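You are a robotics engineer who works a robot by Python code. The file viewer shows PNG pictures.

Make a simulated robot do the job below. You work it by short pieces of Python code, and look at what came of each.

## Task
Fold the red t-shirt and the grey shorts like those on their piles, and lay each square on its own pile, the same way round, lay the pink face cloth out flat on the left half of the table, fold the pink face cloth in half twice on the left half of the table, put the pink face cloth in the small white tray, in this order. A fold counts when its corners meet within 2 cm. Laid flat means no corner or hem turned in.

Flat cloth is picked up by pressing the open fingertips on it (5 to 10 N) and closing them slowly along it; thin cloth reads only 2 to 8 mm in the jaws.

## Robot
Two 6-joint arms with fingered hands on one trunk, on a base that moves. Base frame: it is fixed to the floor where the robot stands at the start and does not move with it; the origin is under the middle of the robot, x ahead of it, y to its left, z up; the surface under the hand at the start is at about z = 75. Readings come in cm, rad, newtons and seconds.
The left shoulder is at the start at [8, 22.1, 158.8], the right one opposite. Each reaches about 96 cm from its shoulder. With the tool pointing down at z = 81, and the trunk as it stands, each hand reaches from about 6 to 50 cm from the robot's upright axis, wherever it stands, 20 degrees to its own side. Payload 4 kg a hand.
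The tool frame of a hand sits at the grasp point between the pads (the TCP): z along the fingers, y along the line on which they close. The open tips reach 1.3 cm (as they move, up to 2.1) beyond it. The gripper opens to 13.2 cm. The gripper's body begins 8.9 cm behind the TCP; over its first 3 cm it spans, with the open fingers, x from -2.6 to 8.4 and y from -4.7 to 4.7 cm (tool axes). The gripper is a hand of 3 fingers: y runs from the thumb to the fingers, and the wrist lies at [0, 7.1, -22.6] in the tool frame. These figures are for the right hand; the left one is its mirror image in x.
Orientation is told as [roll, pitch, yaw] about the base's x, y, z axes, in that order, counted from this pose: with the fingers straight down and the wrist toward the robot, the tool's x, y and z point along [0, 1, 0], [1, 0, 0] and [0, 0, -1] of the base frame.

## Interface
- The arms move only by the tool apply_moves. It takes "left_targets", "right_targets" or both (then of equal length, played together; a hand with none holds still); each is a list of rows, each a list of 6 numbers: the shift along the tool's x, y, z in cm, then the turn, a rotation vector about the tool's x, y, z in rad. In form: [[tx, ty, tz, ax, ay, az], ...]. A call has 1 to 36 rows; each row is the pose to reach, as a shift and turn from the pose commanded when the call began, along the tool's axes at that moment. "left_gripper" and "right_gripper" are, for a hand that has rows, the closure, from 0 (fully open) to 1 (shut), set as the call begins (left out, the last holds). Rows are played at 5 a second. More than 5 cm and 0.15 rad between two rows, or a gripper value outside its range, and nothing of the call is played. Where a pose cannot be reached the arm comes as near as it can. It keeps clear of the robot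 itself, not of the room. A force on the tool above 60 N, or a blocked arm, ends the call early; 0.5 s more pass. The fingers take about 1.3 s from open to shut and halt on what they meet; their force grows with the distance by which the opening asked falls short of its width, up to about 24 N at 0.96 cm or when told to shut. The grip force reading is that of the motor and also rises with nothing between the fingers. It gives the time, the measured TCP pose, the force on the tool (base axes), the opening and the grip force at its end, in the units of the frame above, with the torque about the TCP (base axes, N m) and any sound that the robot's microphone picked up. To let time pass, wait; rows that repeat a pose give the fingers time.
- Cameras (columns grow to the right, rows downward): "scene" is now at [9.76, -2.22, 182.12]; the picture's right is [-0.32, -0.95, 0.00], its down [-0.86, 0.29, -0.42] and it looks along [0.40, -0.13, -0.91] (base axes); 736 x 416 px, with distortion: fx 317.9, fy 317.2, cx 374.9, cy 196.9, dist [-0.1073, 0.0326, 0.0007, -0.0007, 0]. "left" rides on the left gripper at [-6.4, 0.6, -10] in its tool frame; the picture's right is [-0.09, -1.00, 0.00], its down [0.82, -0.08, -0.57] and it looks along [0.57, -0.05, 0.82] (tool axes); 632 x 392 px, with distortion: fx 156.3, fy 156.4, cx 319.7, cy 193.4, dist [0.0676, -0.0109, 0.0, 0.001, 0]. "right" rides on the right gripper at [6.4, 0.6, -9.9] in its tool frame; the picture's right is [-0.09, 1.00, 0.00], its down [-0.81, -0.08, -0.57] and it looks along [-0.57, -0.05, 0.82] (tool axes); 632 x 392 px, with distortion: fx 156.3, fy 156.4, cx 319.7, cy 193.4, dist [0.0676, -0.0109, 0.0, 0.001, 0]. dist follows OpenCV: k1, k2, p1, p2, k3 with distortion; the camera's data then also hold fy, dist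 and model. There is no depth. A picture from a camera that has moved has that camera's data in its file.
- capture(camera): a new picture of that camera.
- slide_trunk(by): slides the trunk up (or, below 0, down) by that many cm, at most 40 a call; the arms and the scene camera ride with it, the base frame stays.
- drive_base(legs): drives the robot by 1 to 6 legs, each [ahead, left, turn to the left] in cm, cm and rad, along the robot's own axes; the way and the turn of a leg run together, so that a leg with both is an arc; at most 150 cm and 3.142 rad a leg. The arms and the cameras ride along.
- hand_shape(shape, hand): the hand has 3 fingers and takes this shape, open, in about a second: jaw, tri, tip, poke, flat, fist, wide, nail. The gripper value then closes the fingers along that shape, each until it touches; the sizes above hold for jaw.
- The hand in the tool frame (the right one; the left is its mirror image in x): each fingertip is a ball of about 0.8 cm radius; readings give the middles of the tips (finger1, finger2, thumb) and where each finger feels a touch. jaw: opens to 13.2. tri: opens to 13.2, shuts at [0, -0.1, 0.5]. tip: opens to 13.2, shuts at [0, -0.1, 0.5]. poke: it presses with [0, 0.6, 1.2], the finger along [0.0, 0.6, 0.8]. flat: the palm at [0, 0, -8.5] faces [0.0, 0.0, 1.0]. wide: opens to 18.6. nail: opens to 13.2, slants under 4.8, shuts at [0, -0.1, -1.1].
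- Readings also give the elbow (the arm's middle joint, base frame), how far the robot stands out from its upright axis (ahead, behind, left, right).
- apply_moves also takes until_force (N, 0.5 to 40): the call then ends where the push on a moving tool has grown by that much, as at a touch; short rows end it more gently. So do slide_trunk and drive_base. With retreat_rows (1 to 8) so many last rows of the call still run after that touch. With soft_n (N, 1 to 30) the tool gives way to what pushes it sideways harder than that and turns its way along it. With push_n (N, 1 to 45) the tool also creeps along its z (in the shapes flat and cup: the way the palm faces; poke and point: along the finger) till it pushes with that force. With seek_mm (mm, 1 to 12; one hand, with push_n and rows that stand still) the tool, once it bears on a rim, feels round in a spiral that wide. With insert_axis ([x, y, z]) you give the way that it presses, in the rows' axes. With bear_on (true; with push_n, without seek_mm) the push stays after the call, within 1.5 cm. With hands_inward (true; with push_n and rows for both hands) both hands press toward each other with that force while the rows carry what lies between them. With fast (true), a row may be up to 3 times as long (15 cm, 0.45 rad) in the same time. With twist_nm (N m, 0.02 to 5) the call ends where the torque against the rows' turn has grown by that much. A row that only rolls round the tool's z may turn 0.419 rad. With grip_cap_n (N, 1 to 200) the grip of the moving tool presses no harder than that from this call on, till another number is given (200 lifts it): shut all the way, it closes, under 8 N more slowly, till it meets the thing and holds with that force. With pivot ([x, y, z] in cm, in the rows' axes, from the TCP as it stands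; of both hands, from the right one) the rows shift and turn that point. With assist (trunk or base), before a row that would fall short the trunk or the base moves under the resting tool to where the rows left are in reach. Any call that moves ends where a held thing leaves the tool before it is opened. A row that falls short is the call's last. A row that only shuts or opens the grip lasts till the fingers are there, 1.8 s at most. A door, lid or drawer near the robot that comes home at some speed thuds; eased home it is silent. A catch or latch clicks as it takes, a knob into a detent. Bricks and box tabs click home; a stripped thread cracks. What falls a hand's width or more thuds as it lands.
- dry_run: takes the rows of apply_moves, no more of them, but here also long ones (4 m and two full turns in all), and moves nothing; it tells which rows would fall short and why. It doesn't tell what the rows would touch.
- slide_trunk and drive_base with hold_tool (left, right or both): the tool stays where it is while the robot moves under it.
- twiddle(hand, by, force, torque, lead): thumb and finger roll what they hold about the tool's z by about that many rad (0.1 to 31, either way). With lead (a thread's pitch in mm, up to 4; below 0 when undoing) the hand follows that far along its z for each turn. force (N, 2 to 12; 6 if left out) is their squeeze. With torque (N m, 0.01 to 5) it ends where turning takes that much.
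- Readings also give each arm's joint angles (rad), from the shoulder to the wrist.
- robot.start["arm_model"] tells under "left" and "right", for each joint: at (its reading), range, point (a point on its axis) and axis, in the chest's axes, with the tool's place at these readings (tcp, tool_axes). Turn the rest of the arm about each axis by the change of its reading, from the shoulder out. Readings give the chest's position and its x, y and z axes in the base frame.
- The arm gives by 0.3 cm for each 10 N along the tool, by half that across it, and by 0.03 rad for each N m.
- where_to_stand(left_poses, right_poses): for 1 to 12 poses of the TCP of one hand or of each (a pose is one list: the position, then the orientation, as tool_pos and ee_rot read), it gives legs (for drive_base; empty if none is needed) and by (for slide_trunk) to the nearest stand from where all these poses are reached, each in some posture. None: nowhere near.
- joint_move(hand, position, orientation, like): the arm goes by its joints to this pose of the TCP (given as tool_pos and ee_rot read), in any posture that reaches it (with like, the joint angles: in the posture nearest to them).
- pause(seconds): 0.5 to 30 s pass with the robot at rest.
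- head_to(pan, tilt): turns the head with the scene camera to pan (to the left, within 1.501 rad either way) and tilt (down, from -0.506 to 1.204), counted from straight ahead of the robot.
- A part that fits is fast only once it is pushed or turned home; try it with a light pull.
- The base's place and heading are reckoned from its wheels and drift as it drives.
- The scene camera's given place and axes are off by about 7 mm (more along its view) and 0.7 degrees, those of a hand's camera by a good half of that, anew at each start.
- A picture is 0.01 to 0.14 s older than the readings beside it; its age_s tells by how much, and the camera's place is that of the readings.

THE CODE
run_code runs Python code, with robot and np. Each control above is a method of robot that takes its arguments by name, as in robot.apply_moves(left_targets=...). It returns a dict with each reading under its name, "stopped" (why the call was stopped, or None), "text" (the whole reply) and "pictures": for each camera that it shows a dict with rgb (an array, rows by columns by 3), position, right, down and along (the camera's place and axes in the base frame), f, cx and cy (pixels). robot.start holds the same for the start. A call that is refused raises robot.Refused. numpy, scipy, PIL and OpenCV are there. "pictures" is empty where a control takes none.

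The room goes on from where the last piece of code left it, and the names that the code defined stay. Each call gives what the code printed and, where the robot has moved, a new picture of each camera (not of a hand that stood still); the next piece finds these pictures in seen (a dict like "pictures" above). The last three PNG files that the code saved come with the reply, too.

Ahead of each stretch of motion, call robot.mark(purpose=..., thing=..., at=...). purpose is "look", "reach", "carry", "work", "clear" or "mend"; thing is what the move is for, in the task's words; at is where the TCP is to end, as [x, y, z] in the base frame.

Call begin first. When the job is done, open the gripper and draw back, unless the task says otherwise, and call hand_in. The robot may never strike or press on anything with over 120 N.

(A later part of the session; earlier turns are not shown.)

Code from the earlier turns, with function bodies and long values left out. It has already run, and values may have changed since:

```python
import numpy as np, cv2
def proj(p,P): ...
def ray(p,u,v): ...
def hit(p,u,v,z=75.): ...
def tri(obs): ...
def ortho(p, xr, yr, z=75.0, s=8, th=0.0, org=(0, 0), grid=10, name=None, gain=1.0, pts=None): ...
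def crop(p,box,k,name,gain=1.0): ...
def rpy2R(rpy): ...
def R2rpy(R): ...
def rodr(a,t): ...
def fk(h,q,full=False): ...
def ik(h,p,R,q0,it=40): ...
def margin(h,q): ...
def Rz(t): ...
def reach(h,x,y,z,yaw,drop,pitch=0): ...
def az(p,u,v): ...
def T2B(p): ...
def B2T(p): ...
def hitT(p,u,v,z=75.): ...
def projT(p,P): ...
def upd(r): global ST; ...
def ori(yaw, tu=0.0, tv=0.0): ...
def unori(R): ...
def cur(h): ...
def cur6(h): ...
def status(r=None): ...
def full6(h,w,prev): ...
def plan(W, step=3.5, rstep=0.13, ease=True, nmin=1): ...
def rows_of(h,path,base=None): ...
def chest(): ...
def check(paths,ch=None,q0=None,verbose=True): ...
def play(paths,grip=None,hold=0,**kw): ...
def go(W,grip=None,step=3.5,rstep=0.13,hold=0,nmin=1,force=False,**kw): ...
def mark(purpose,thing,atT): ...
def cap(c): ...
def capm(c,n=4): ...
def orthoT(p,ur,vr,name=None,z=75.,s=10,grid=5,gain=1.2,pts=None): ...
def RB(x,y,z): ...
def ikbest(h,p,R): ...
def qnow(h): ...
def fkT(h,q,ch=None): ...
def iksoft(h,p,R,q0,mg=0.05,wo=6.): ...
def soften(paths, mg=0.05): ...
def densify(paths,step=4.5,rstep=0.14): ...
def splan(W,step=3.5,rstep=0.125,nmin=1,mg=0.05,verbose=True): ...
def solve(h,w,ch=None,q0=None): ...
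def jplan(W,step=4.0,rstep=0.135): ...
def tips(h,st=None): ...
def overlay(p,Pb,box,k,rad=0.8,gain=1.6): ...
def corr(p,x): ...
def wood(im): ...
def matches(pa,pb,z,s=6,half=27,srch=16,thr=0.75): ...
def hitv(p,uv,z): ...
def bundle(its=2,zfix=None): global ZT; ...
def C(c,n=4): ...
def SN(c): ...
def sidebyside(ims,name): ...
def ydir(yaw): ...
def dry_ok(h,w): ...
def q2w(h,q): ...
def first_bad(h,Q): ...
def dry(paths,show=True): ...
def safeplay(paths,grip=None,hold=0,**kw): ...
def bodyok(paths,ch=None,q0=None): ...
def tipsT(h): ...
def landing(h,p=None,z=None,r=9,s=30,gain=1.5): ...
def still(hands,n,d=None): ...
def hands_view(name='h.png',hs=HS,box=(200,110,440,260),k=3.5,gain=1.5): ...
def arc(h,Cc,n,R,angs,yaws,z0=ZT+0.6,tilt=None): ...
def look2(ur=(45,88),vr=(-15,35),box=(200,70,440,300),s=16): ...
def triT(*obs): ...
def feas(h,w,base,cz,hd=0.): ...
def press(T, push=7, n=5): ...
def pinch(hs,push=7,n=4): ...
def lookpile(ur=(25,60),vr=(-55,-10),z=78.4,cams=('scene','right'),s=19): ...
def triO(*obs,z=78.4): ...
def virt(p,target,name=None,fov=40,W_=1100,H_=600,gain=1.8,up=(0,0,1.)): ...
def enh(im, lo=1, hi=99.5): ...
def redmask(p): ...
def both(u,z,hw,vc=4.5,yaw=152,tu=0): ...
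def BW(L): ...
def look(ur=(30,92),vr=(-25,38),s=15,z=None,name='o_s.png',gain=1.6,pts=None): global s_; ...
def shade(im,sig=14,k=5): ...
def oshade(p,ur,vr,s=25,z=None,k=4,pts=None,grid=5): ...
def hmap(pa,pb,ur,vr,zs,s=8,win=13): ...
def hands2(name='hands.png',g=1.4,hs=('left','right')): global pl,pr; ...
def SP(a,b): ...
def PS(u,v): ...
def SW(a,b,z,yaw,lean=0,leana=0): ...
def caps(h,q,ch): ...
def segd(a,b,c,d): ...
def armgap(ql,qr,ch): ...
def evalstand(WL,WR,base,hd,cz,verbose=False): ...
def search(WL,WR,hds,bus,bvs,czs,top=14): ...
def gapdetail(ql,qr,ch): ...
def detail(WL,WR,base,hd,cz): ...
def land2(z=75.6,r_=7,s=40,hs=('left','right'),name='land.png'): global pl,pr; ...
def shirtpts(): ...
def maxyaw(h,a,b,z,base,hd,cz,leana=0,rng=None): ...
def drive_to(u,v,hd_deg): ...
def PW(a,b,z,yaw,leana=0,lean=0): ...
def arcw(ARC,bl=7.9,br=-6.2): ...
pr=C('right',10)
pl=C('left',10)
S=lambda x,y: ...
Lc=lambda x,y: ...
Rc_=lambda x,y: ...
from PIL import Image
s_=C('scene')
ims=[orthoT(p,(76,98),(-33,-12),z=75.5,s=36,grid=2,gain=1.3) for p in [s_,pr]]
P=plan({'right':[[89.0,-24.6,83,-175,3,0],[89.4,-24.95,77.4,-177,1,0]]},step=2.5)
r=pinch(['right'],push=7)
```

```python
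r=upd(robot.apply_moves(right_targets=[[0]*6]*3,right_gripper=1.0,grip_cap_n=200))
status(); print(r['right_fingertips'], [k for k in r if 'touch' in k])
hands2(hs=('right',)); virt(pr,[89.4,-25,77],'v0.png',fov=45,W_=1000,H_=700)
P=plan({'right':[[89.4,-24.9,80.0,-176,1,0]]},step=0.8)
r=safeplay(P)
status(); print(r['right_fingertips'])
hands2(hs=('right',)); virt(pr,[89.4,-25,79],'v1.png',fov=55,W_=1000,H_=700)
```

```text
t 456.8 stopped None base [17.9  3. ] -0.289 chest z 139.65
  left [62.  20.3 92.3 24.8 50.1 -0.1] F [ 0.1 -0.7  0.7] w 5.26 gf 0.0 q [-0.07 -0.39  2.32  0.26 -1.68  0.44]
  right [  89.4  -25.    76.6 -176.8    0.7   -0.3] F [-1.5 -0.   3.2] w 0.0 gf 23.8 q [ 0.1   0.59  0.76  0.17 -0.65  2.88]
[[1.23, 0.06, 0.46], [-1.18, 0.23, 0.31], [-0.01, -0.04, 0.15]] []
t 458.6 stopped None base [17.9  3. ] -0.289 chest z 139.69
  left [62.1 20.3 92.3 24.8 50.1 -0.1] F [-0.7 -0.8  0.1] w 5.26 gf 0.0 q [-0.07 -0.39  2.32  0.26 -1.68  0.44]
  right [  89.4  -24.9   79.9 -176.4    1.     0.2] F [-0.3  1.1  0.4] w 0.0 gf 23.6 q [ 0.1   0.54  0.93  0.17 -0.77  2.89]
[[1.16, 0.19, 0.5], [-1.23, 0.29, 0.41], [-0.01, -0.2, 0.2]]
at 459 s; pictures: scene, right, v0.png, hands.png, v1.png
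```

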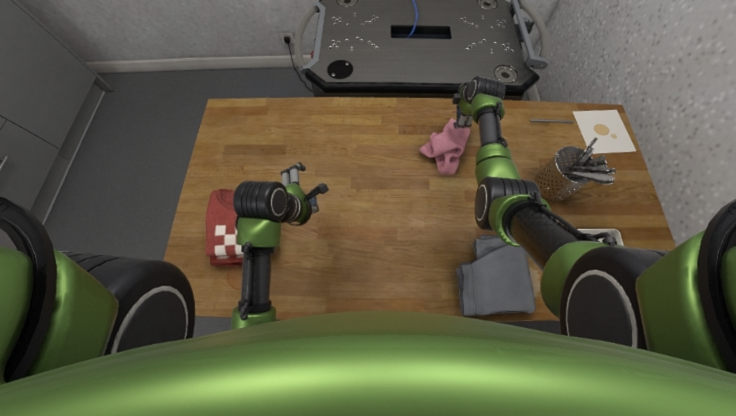

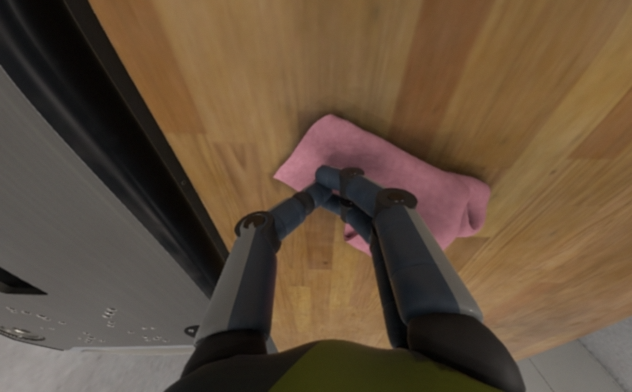

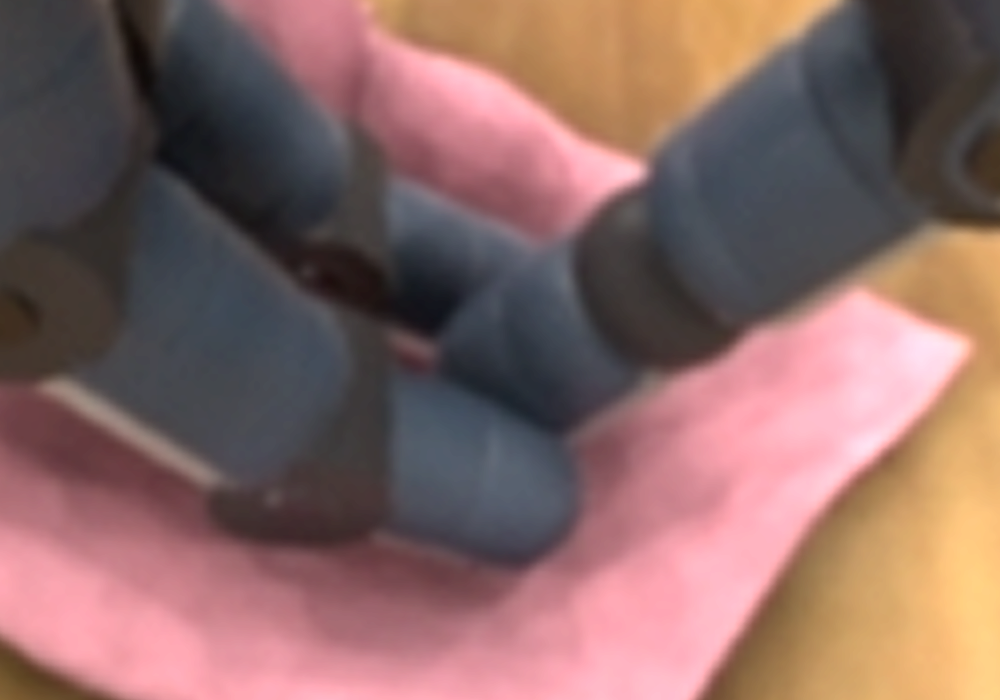

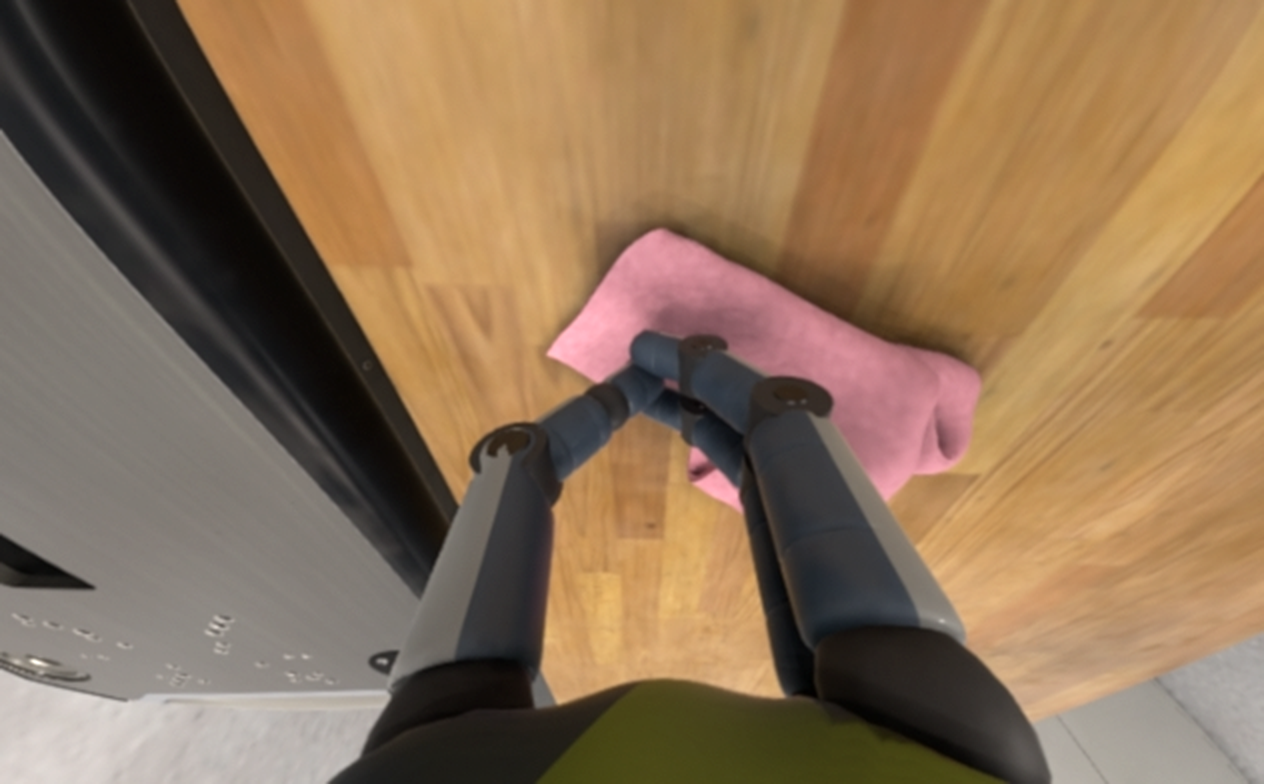

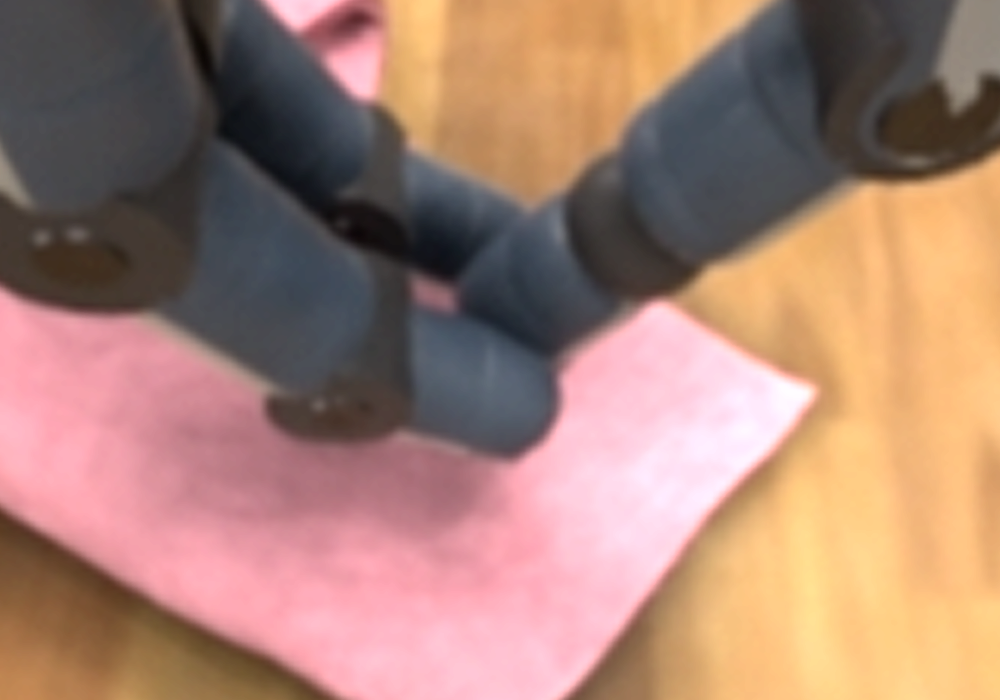

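```python
s_=C('scene')
rows=[]
for z in [75.5,77.0]:
    ims=[orthoT(p,(82,98),(-33,-16),z=z,s=36,grid=2,gain=1.3) for p in [s_,pr,C('left')]]
    rows.append(np.hstack(ims))
Image.fromarray(np.vstack(rows)).save('sbs.png')
print(pr['position'] if 'position' in pr else pr.keys())
```

```text
[ 76.88376143 -55.6444588   90.15147748]
at 462 s; pictures: sbs.png
```

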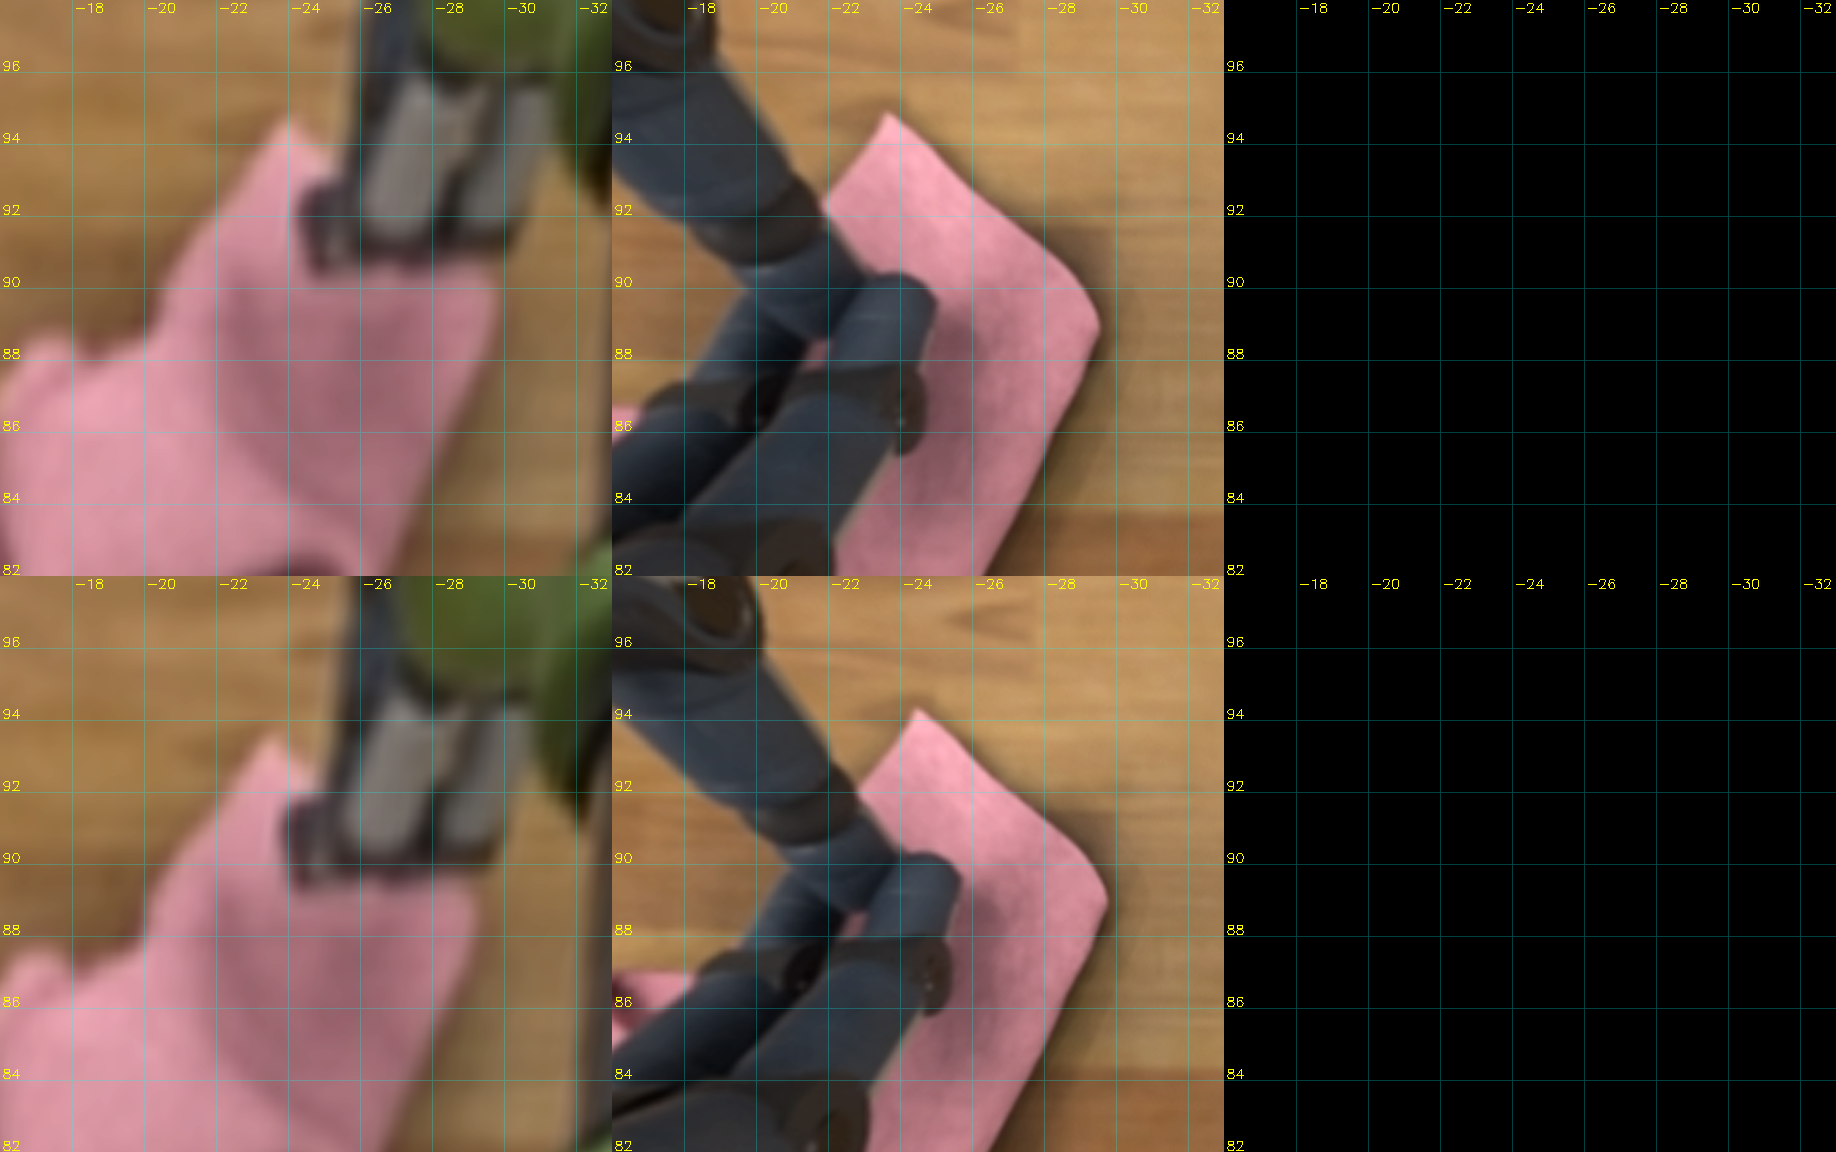

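```python
mark('mend','pink face cloth',[88.8,-24.3,76.7])
P=plan({'right':[[89.0,-24.5,82.5,-176,-1,0]]},step=1.0)
r=safeplay(P)
P=plan({'right':[[88.8,-24.3,81.5,-176,-2,0],[88.8,-24.3,77.5,-176,-3,0]]},step=1.0)
c=check(P)
r=safeplay(P,grip={'right':0.42})
r=press({'right':[88.8,-24.3,77.1,-176,-3,0]},push=8)
status(); print(tipsT('right'))
hands2(hs=('right',)); virt(pr,[88.8,-24.3,77],'v0.png',fov=70,W_=1000,H_=600)
r=upd(robot.apply_moves(right_targets=[[0]*6]*4,right_gripper=0.76,push_n=8,grip_cap_n=7.5))
status(); print(tipsT('right'))
hands2(hs=('right',)); virt(pr,[88.8,-24.3,77],'v1.png',fov=70,W_=1000,H_=600)
```

```text
chk right n 7 err 0.02 margin [1.77 1.56 0.74 2.71 1.12 0.08] maxdq [0.   0.01 0.05 0.   0.03 0.01] |q5|min 0.74 elbow zmin 110 qend [ 0.09  0.61  0.77  0.16 -0.74  2.89]
t 467.5 stopped None base [17.9  3. ] -0.289 chest z 139.64
  left [62.  20.3 92.3 24.8 50.1 -0.1] F [ 0.1  0.1 -0.9] w 5.26 gf 0.1 q [-0.07 -0.39  2.31  0.26 -1.68  0.44]
  right [  88.9  -24.2   77.  -175.7   -3.2   -0.4] F [-1.6 -1.8  7.4] w 7.82 gf 0.1 q [ 0.09  0.62  0.72  0.15 -0.71  2.89]
[[ 84.27668649 -25.65657117  76.73315825]
 [ 84.13747643 -23.33025355  76.80434025]
 [ 93.60166137 -23.76787403  76.28108911]]
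t 469.0 stopped None base [17.9  3. ] -0.289 chest z 139.63
  left [62.  20.3 92.3 24.8 50.1 -0.1] F [-0.4 -0.1 -0.4] w 5.26 gf 0.0 q [-0.07 -0.39  2.31  0.26 -1.68  0.44]
  right [  88.9  -24.2   76.8 -175.8   -3.5   -0.4] F [-1.3  0.5  7. ] w 3.28 gf 6.8 q [ 0.09  0.62  0.71  0.15 -0.71  2.89]
[[ 86.4438247  -25.60666567  76.61495877]
 [ 86.18666459 -23.2191411   76.59508192]
 [ 90.79206809 -24.0331842   76.51086521]]
at 469 s; pictures: scene, right, v0.png, hands.png, v1.png
```

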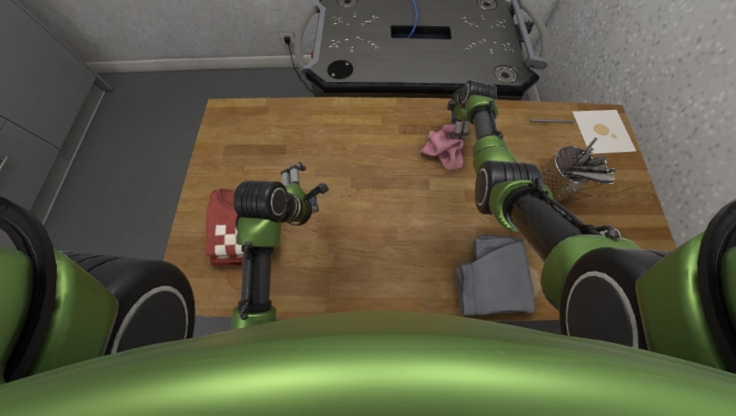

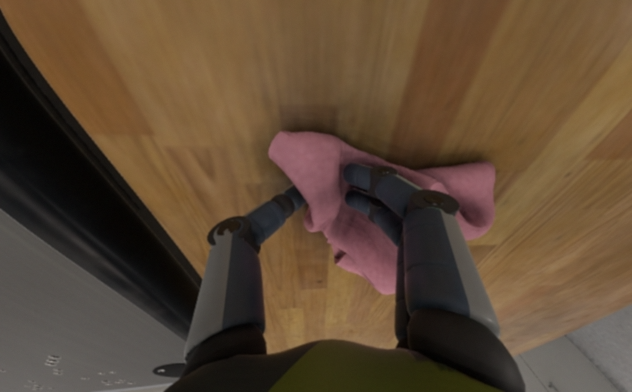

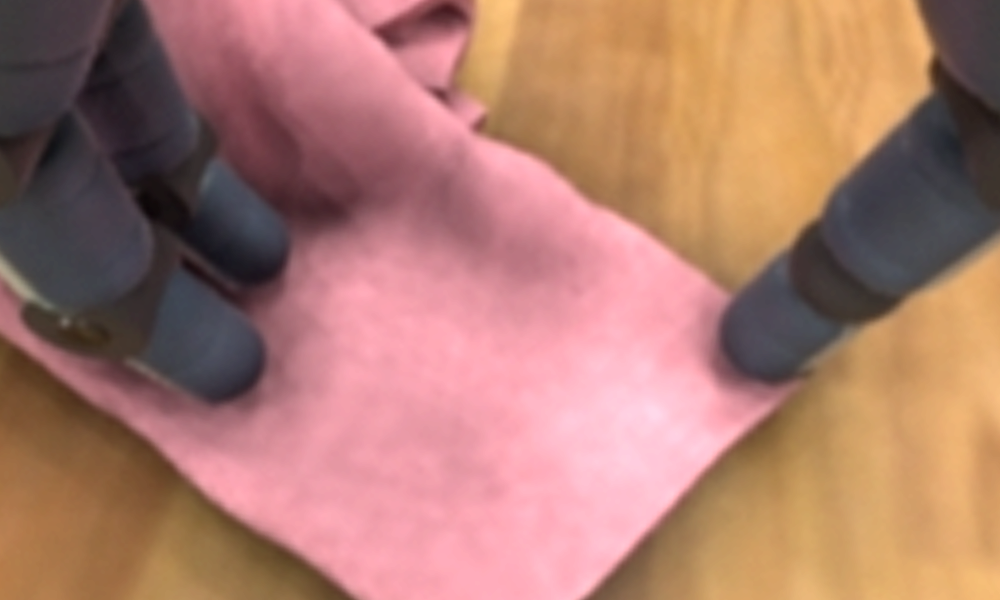

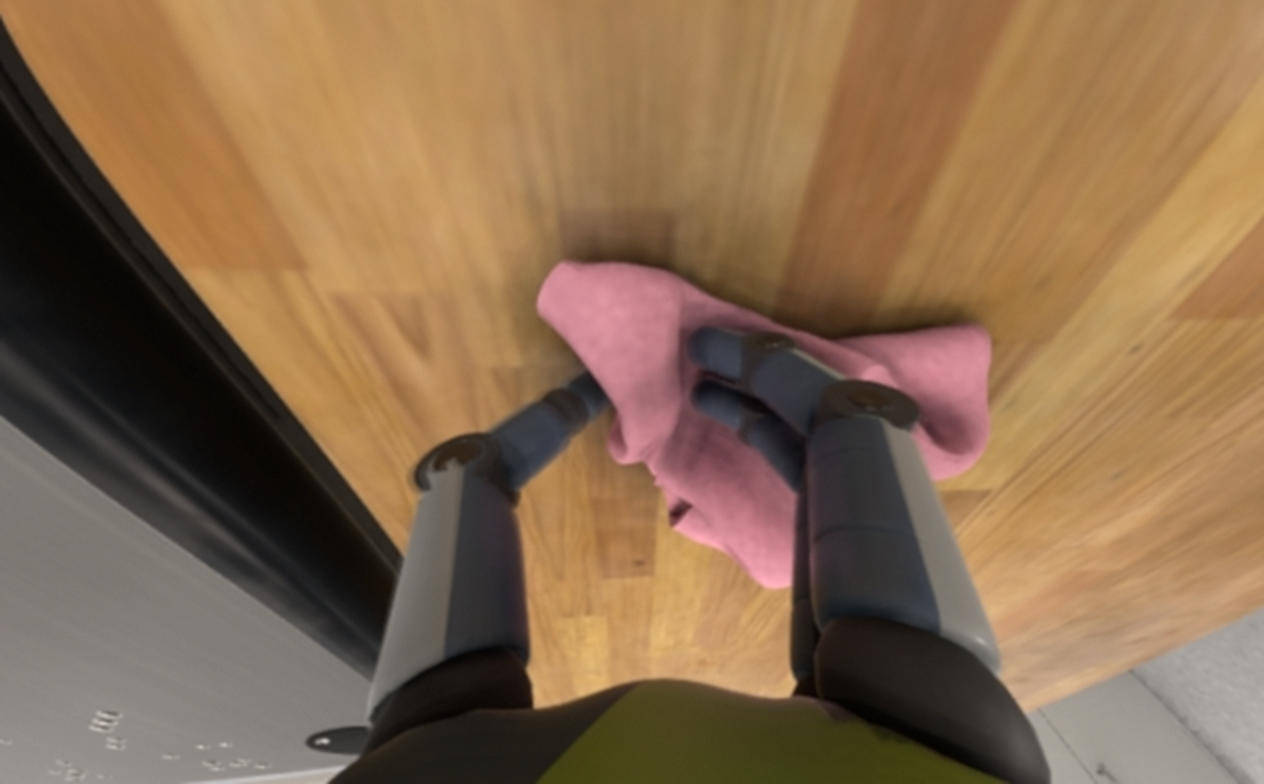

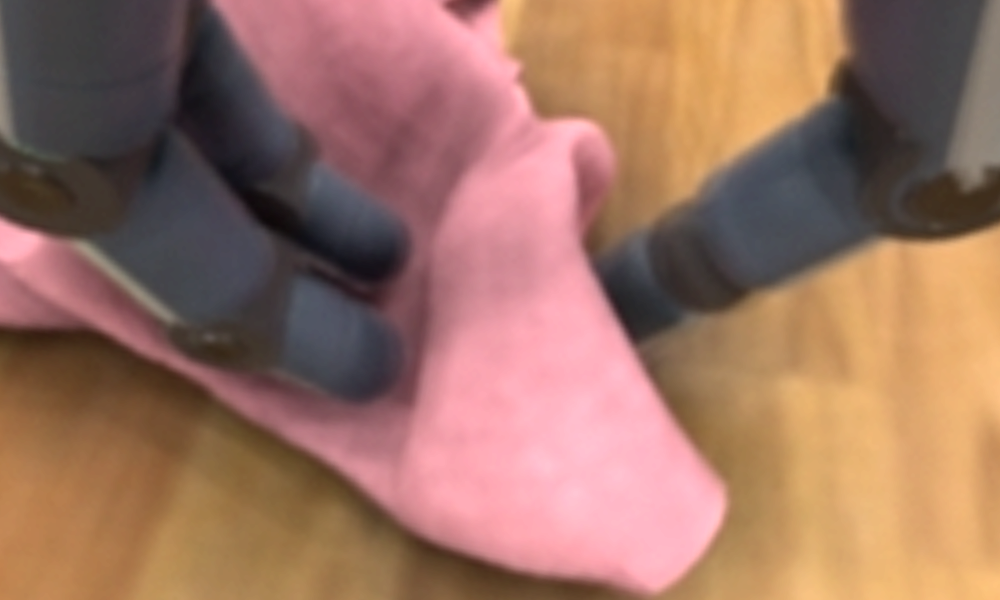

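```python
r=pinch(['right'],push=7)
status(); print(r['right_fingertips'])
hands2(hs=('right',)); virt(pr,[88.8,-24.3,77],'v0.png',fov=70,W_=1000,H_=600)
mark('carry','pink face cloth',[72,-2,120])
P=plan({'right':[[88.5,-24.0,83.0,-174,1,0]]},step=1.5)
r=safeplay(P)
status(); print(r['right_fingertips'])
hands2(hs=('right',)); virt(pr,[88.5,-24,81],'v1.png',fov=70,W_=1000,H_=700)
```

```text
after slow close {'right': 1.94}
t 471.4 stopped None base [17.9  3. ] -0.289 chest z 139.63
  left [62.  20.3 92.3 24.8 50.1 -0.1] F [-0.4  0.1 -0.3] w 5.26 gf 0.0 q [-0.07 -0.39  2.31  0.26 -1.68  0.44]
  right [  88.8  -24.1   76.8 -175.8   -3.2   -0.2] F [-0.6 -0.1  6.5] w 1.66 gf 24.1 q [ 0.09  0.62  0.72  0.15 -0.7   2.89]
[[1.18, 1.3, 0.24], [-1.2, 1.41, 0.27], [0.05, -0.87, 0.13]]
t 473.2 stopped None base [17.9  3. ] -0.289 chest z 139.76
  left [62.1 20.3 92.3 24.8 50.1 -0.1] F [-0.3  0.3  0.1] w 5.26 gf 0.1 q [-0.07 -0.39  2.32  0.26 -1.68  0.44]
  right [  88.4  -23.8   82.8 -174.4    0.8   -0.1] F [-0.2 -0.9 -0.4] w 1.6 gf 23.8 q [ 0.09  0.49  1.11  0.16 -0.89  2.88]
[[1.18, 1.3, 0.24], [-1.2, 1.41, 0.27], [0.05, -0.87, 0.13]]
at 473 s; pictures: scene, right, v0.png, hands.png, v1.png
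```

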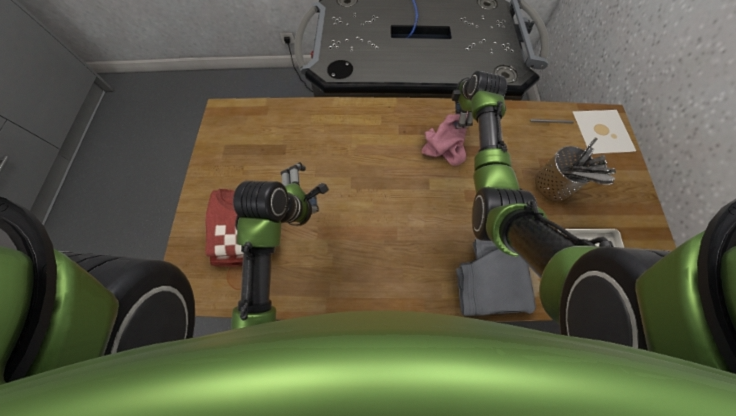

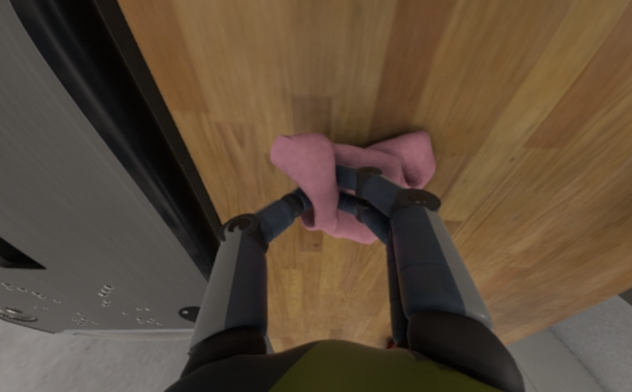

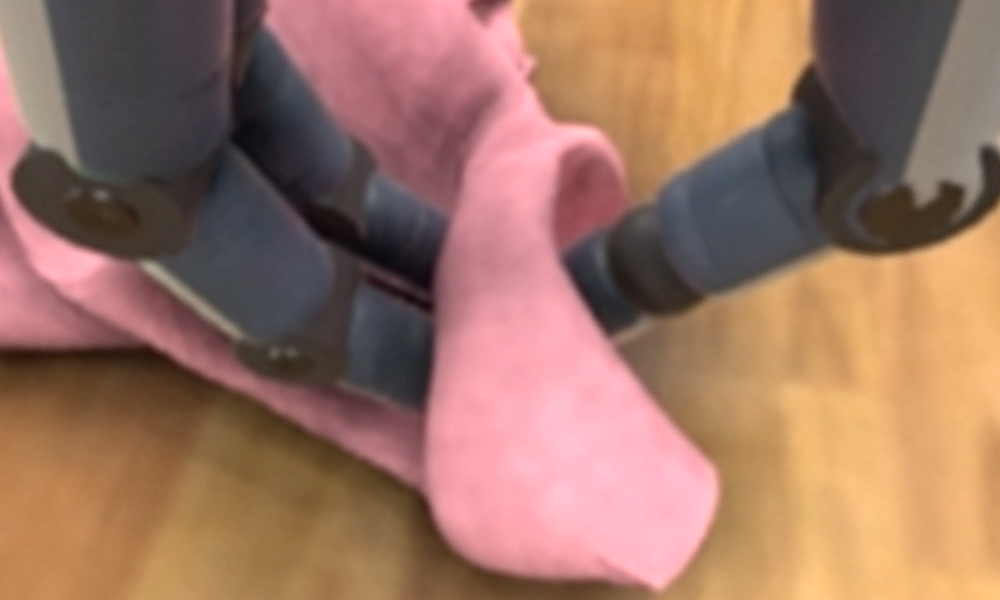

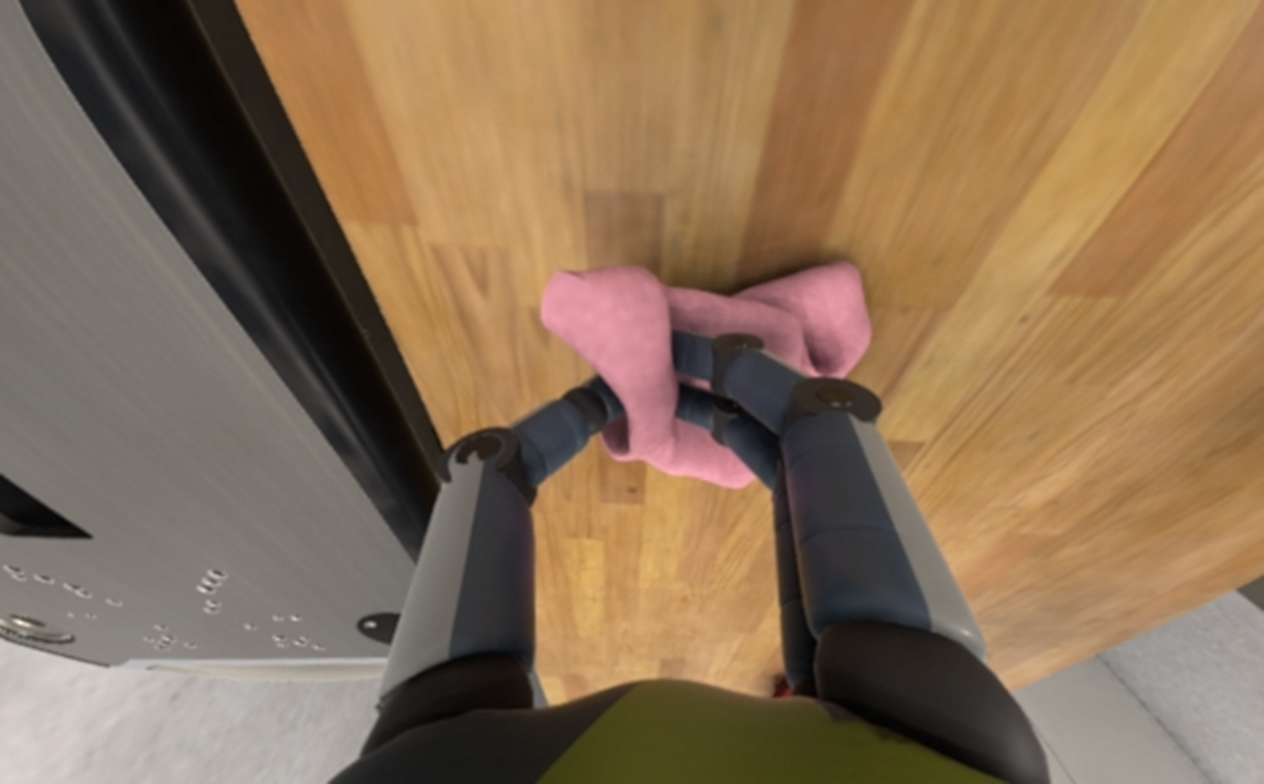

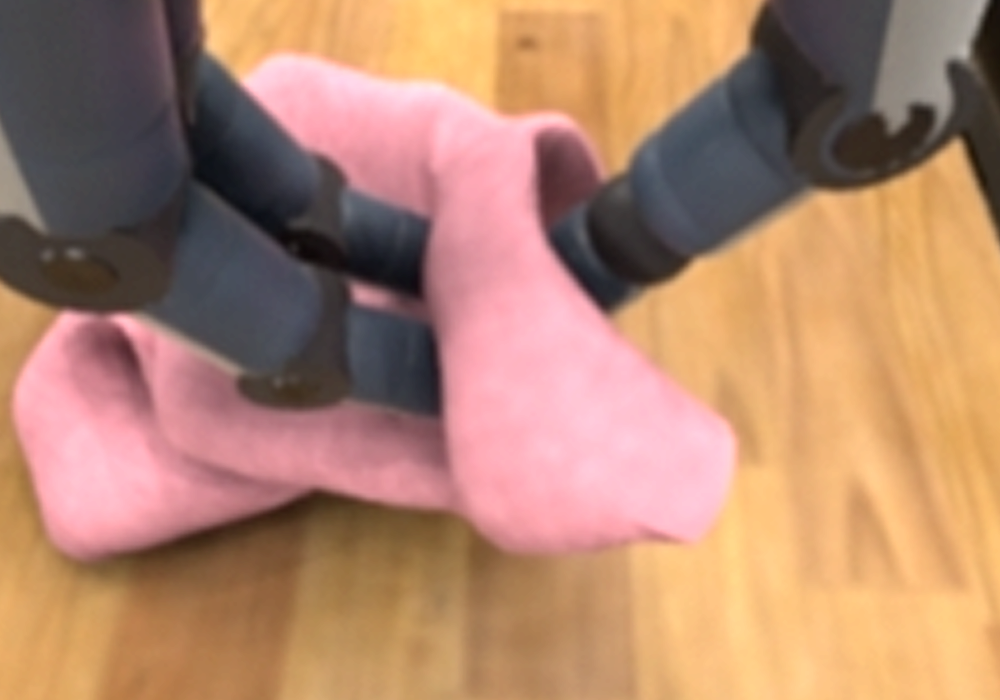

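```python
r=upd(robot.slide_trunk(by=17))
status()
P=plan({'right':[[82,-14,108,-150,12,6],[72,-3,113,-115,20,15]],'left':[[61,21,104,20,48,-10],[60,22,98,10,45,-20]]},step=3.0)
c=check(P); print(bodyok(P))
assert max(c[h][1] for h in c)<0.1
r=safeplay(P)
status()
hands2()
s_=C('scene')
virt(s_,[72,-3,100],'v0.png',fov=40,W_=900,H_=800)
virt(pl,[72,-3,100],'v1.png',fov=80,W_=900,H_=900)
```

```text
t 475.8 stopped None base [17.9  3. ] -0.289 chest z 156.72
  left [ 62.   20.2 109.3  24.8  50.1  -0.1] F [-0.4 -0.2 -0.7] w 5.26 gf 0.1 q [-0.07 -0.39  2.31  0.26 -1.68  0.44]
  right [  88.5  -24.    99.6 -174.4    0.7   -0.1] F [-0.7  0.4 -1.4] w 1.59 gf 23.9 q [ 0.09  0.49  1.1   0.17 -0.89  2.88]
 chk right n 12 err 0.01 margin [1.74 1.15 0.53 2.06 0.75 0.14] maxdq [0.03 0.06 0.13 0.07 0.04 0.09] |q5|min 0.89 elbow zmin 119 qend [-0.12  0.    2.03  0.8  -1.26  2.11]
 chk left n 12 err 0.01 margin [1.61 0.74 0.26 2.42 0.33 2.57] maxdq [0.04 0.01 0.04 0.03 0.01 0.07] |q5|min 1.63 elbow zmin 120 qend [ 0.25 -0.38  1.97  0.44 -1.63 -0.22]
elbow rule left [(8, array([ 0.18, -0.4 ])), (9, array([ 0.2, -0.4]))]
False
t 479.3 stopped None base [17.9  3. ] -0.289 chest z 156.68
  left [ 60.2  22.   98.2  10.1  44.9 -20.3] F [-0.4 -0.5 -0.5] w 5.26 gf 0.1 q [ 0.26 -0.37  1.96  0.45 -1.64 -0.22]
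  right [  71.8   -3.2  113.1 -114.7   20.4   15.2] F [ 0.2  0.1 -0.3] w 1.6 gf 24.1 q [-0.12 -0.01  2.04  0.81 -1.25  2.1 ]
at 482 s; pictures: scene, right, left, hands.png, v0.png, v1.png
```

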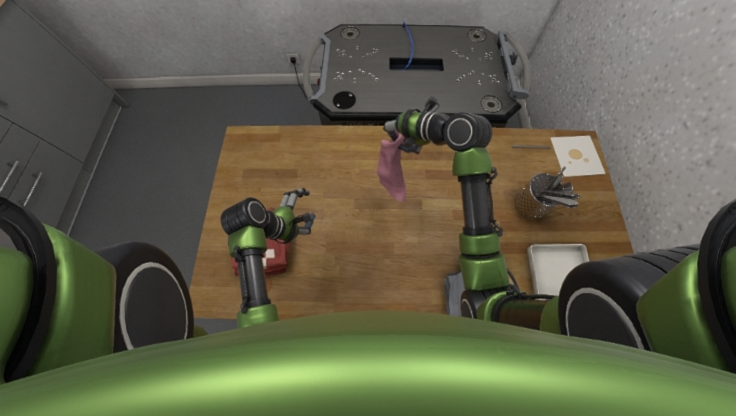

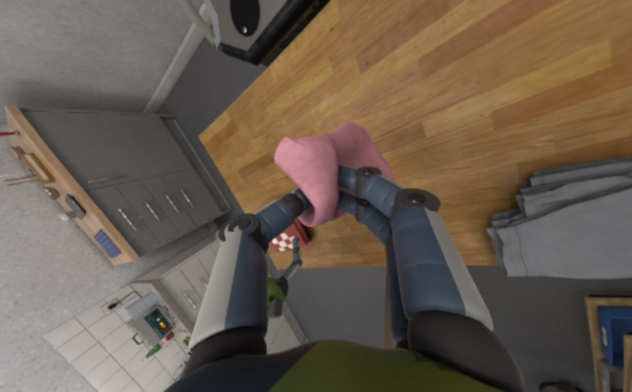

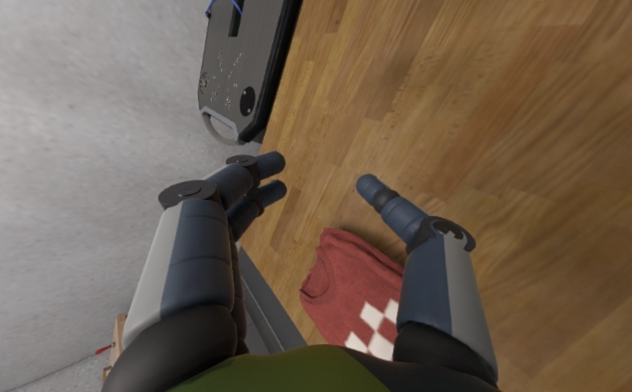

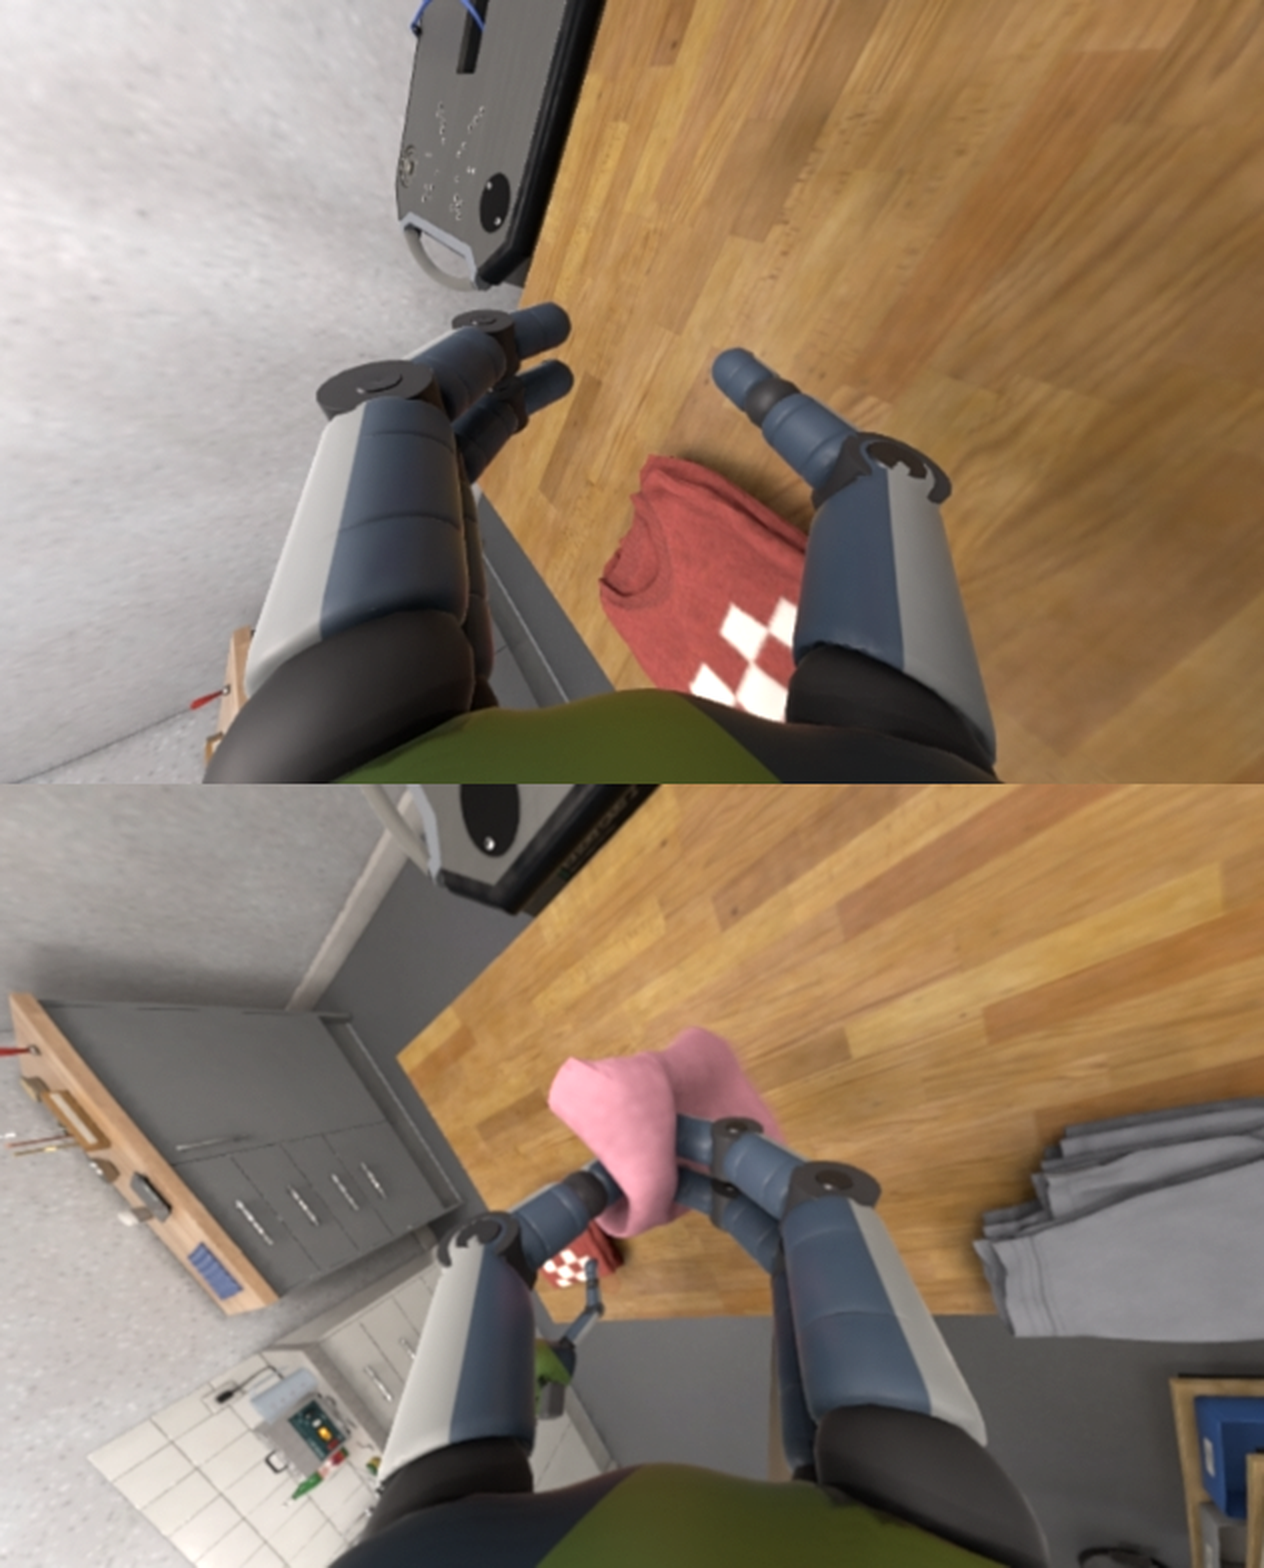

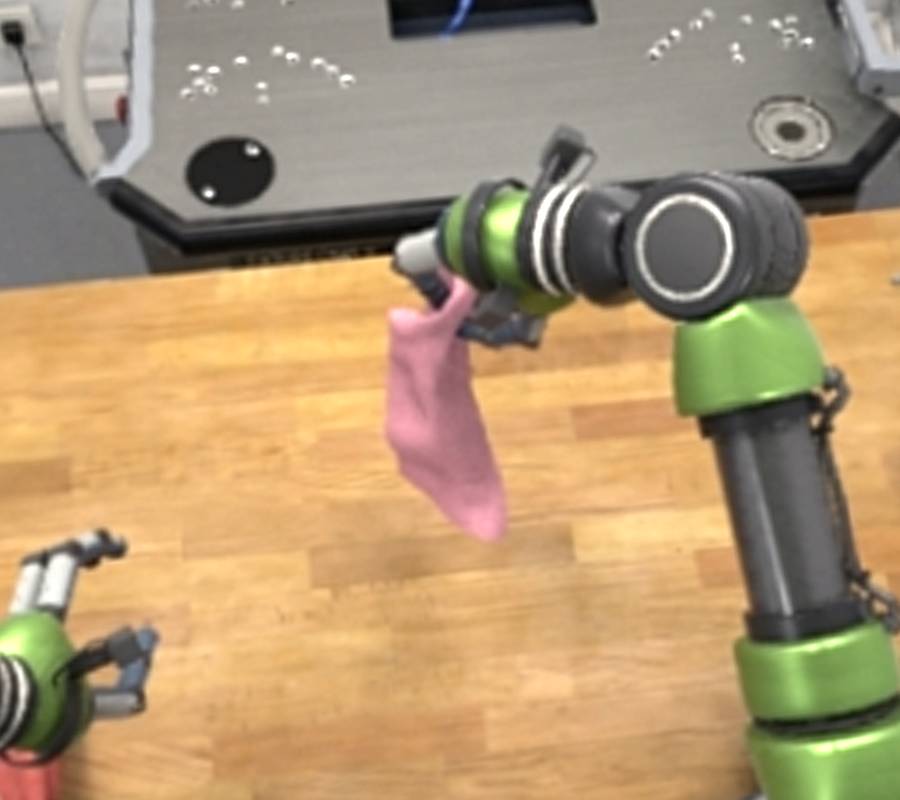

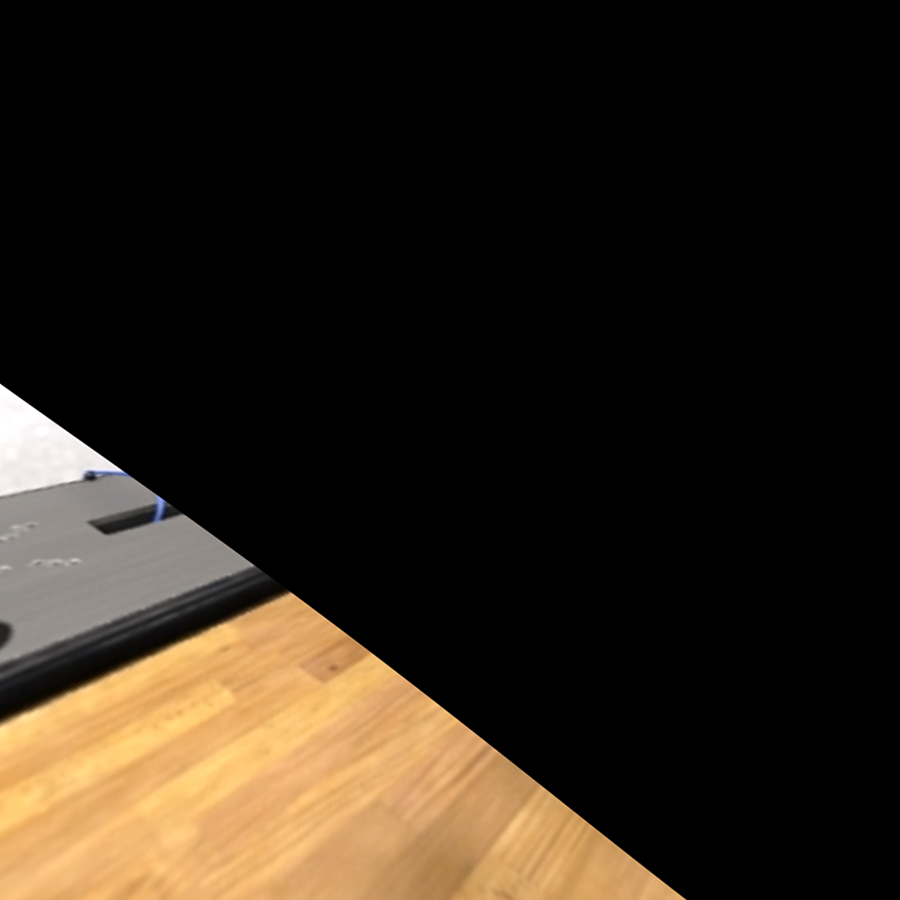

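```python
def HP(u,v,z,phi,theta,roll=90):
    # tool z: azimuth phi, angle theta from straight down; roll=+90: fingers on the left of the thumb
    return [u,v,z,phi+roll,theta*np.cos(np.radians(phi)),theta*np.sin(np.radians(phi))]
mark('reach','pink face cloth',[68,2,96])
P=plan({'left':[HP(60,13,98,-48,72)]},step=3.0)
c=check(P); print(bodyok(P))
assert max(c[h][1] for h in c)<0.1
r=safeplay(P)
status()
hands2(hs=('left',))
s_=C('scene')
virt(s_,[72,-3,102],'v0.png',fov=25,W_=900,H_=900)
virt(pl,[72,-3,101],'v1.png',fov=65,W_=900,H_=1000,gain=1.3)
```

```text
chk left n 9 err 0.02 margin [1.51 0.78 0.61 1.63 0.21 2.79] maxdq [0.03 0.02 0.08 0.11 0.02 0.01] |q5|min 1.64 elbow zmin 119 qend [ 0.34 -0.24  1.5   1.24 -1.8  -0.18]
True
t 483.9 stopped None base [17.9  3. ] -0.289 chest z 156.68
  left [ 59.8  13.1  98.   42.   48.3 -53.2] F [ 0.1 -0.2 -0.2] w 5.26 gf 0.0 q [ 0.35 -0.24  1.5   1.23 -1.79 -0.19]
  right [  71.8   -3.2  113.1 -115.    20.5   15.2] F [ 0.1 -0.1 -0.5] w 1.6 gf 23.7 q [-0.12 -0.01  2.04  0.8  -1.25  2.1 ]
at 484 s; pictures: scene, left, hands.png, v0.png, v1.png
```

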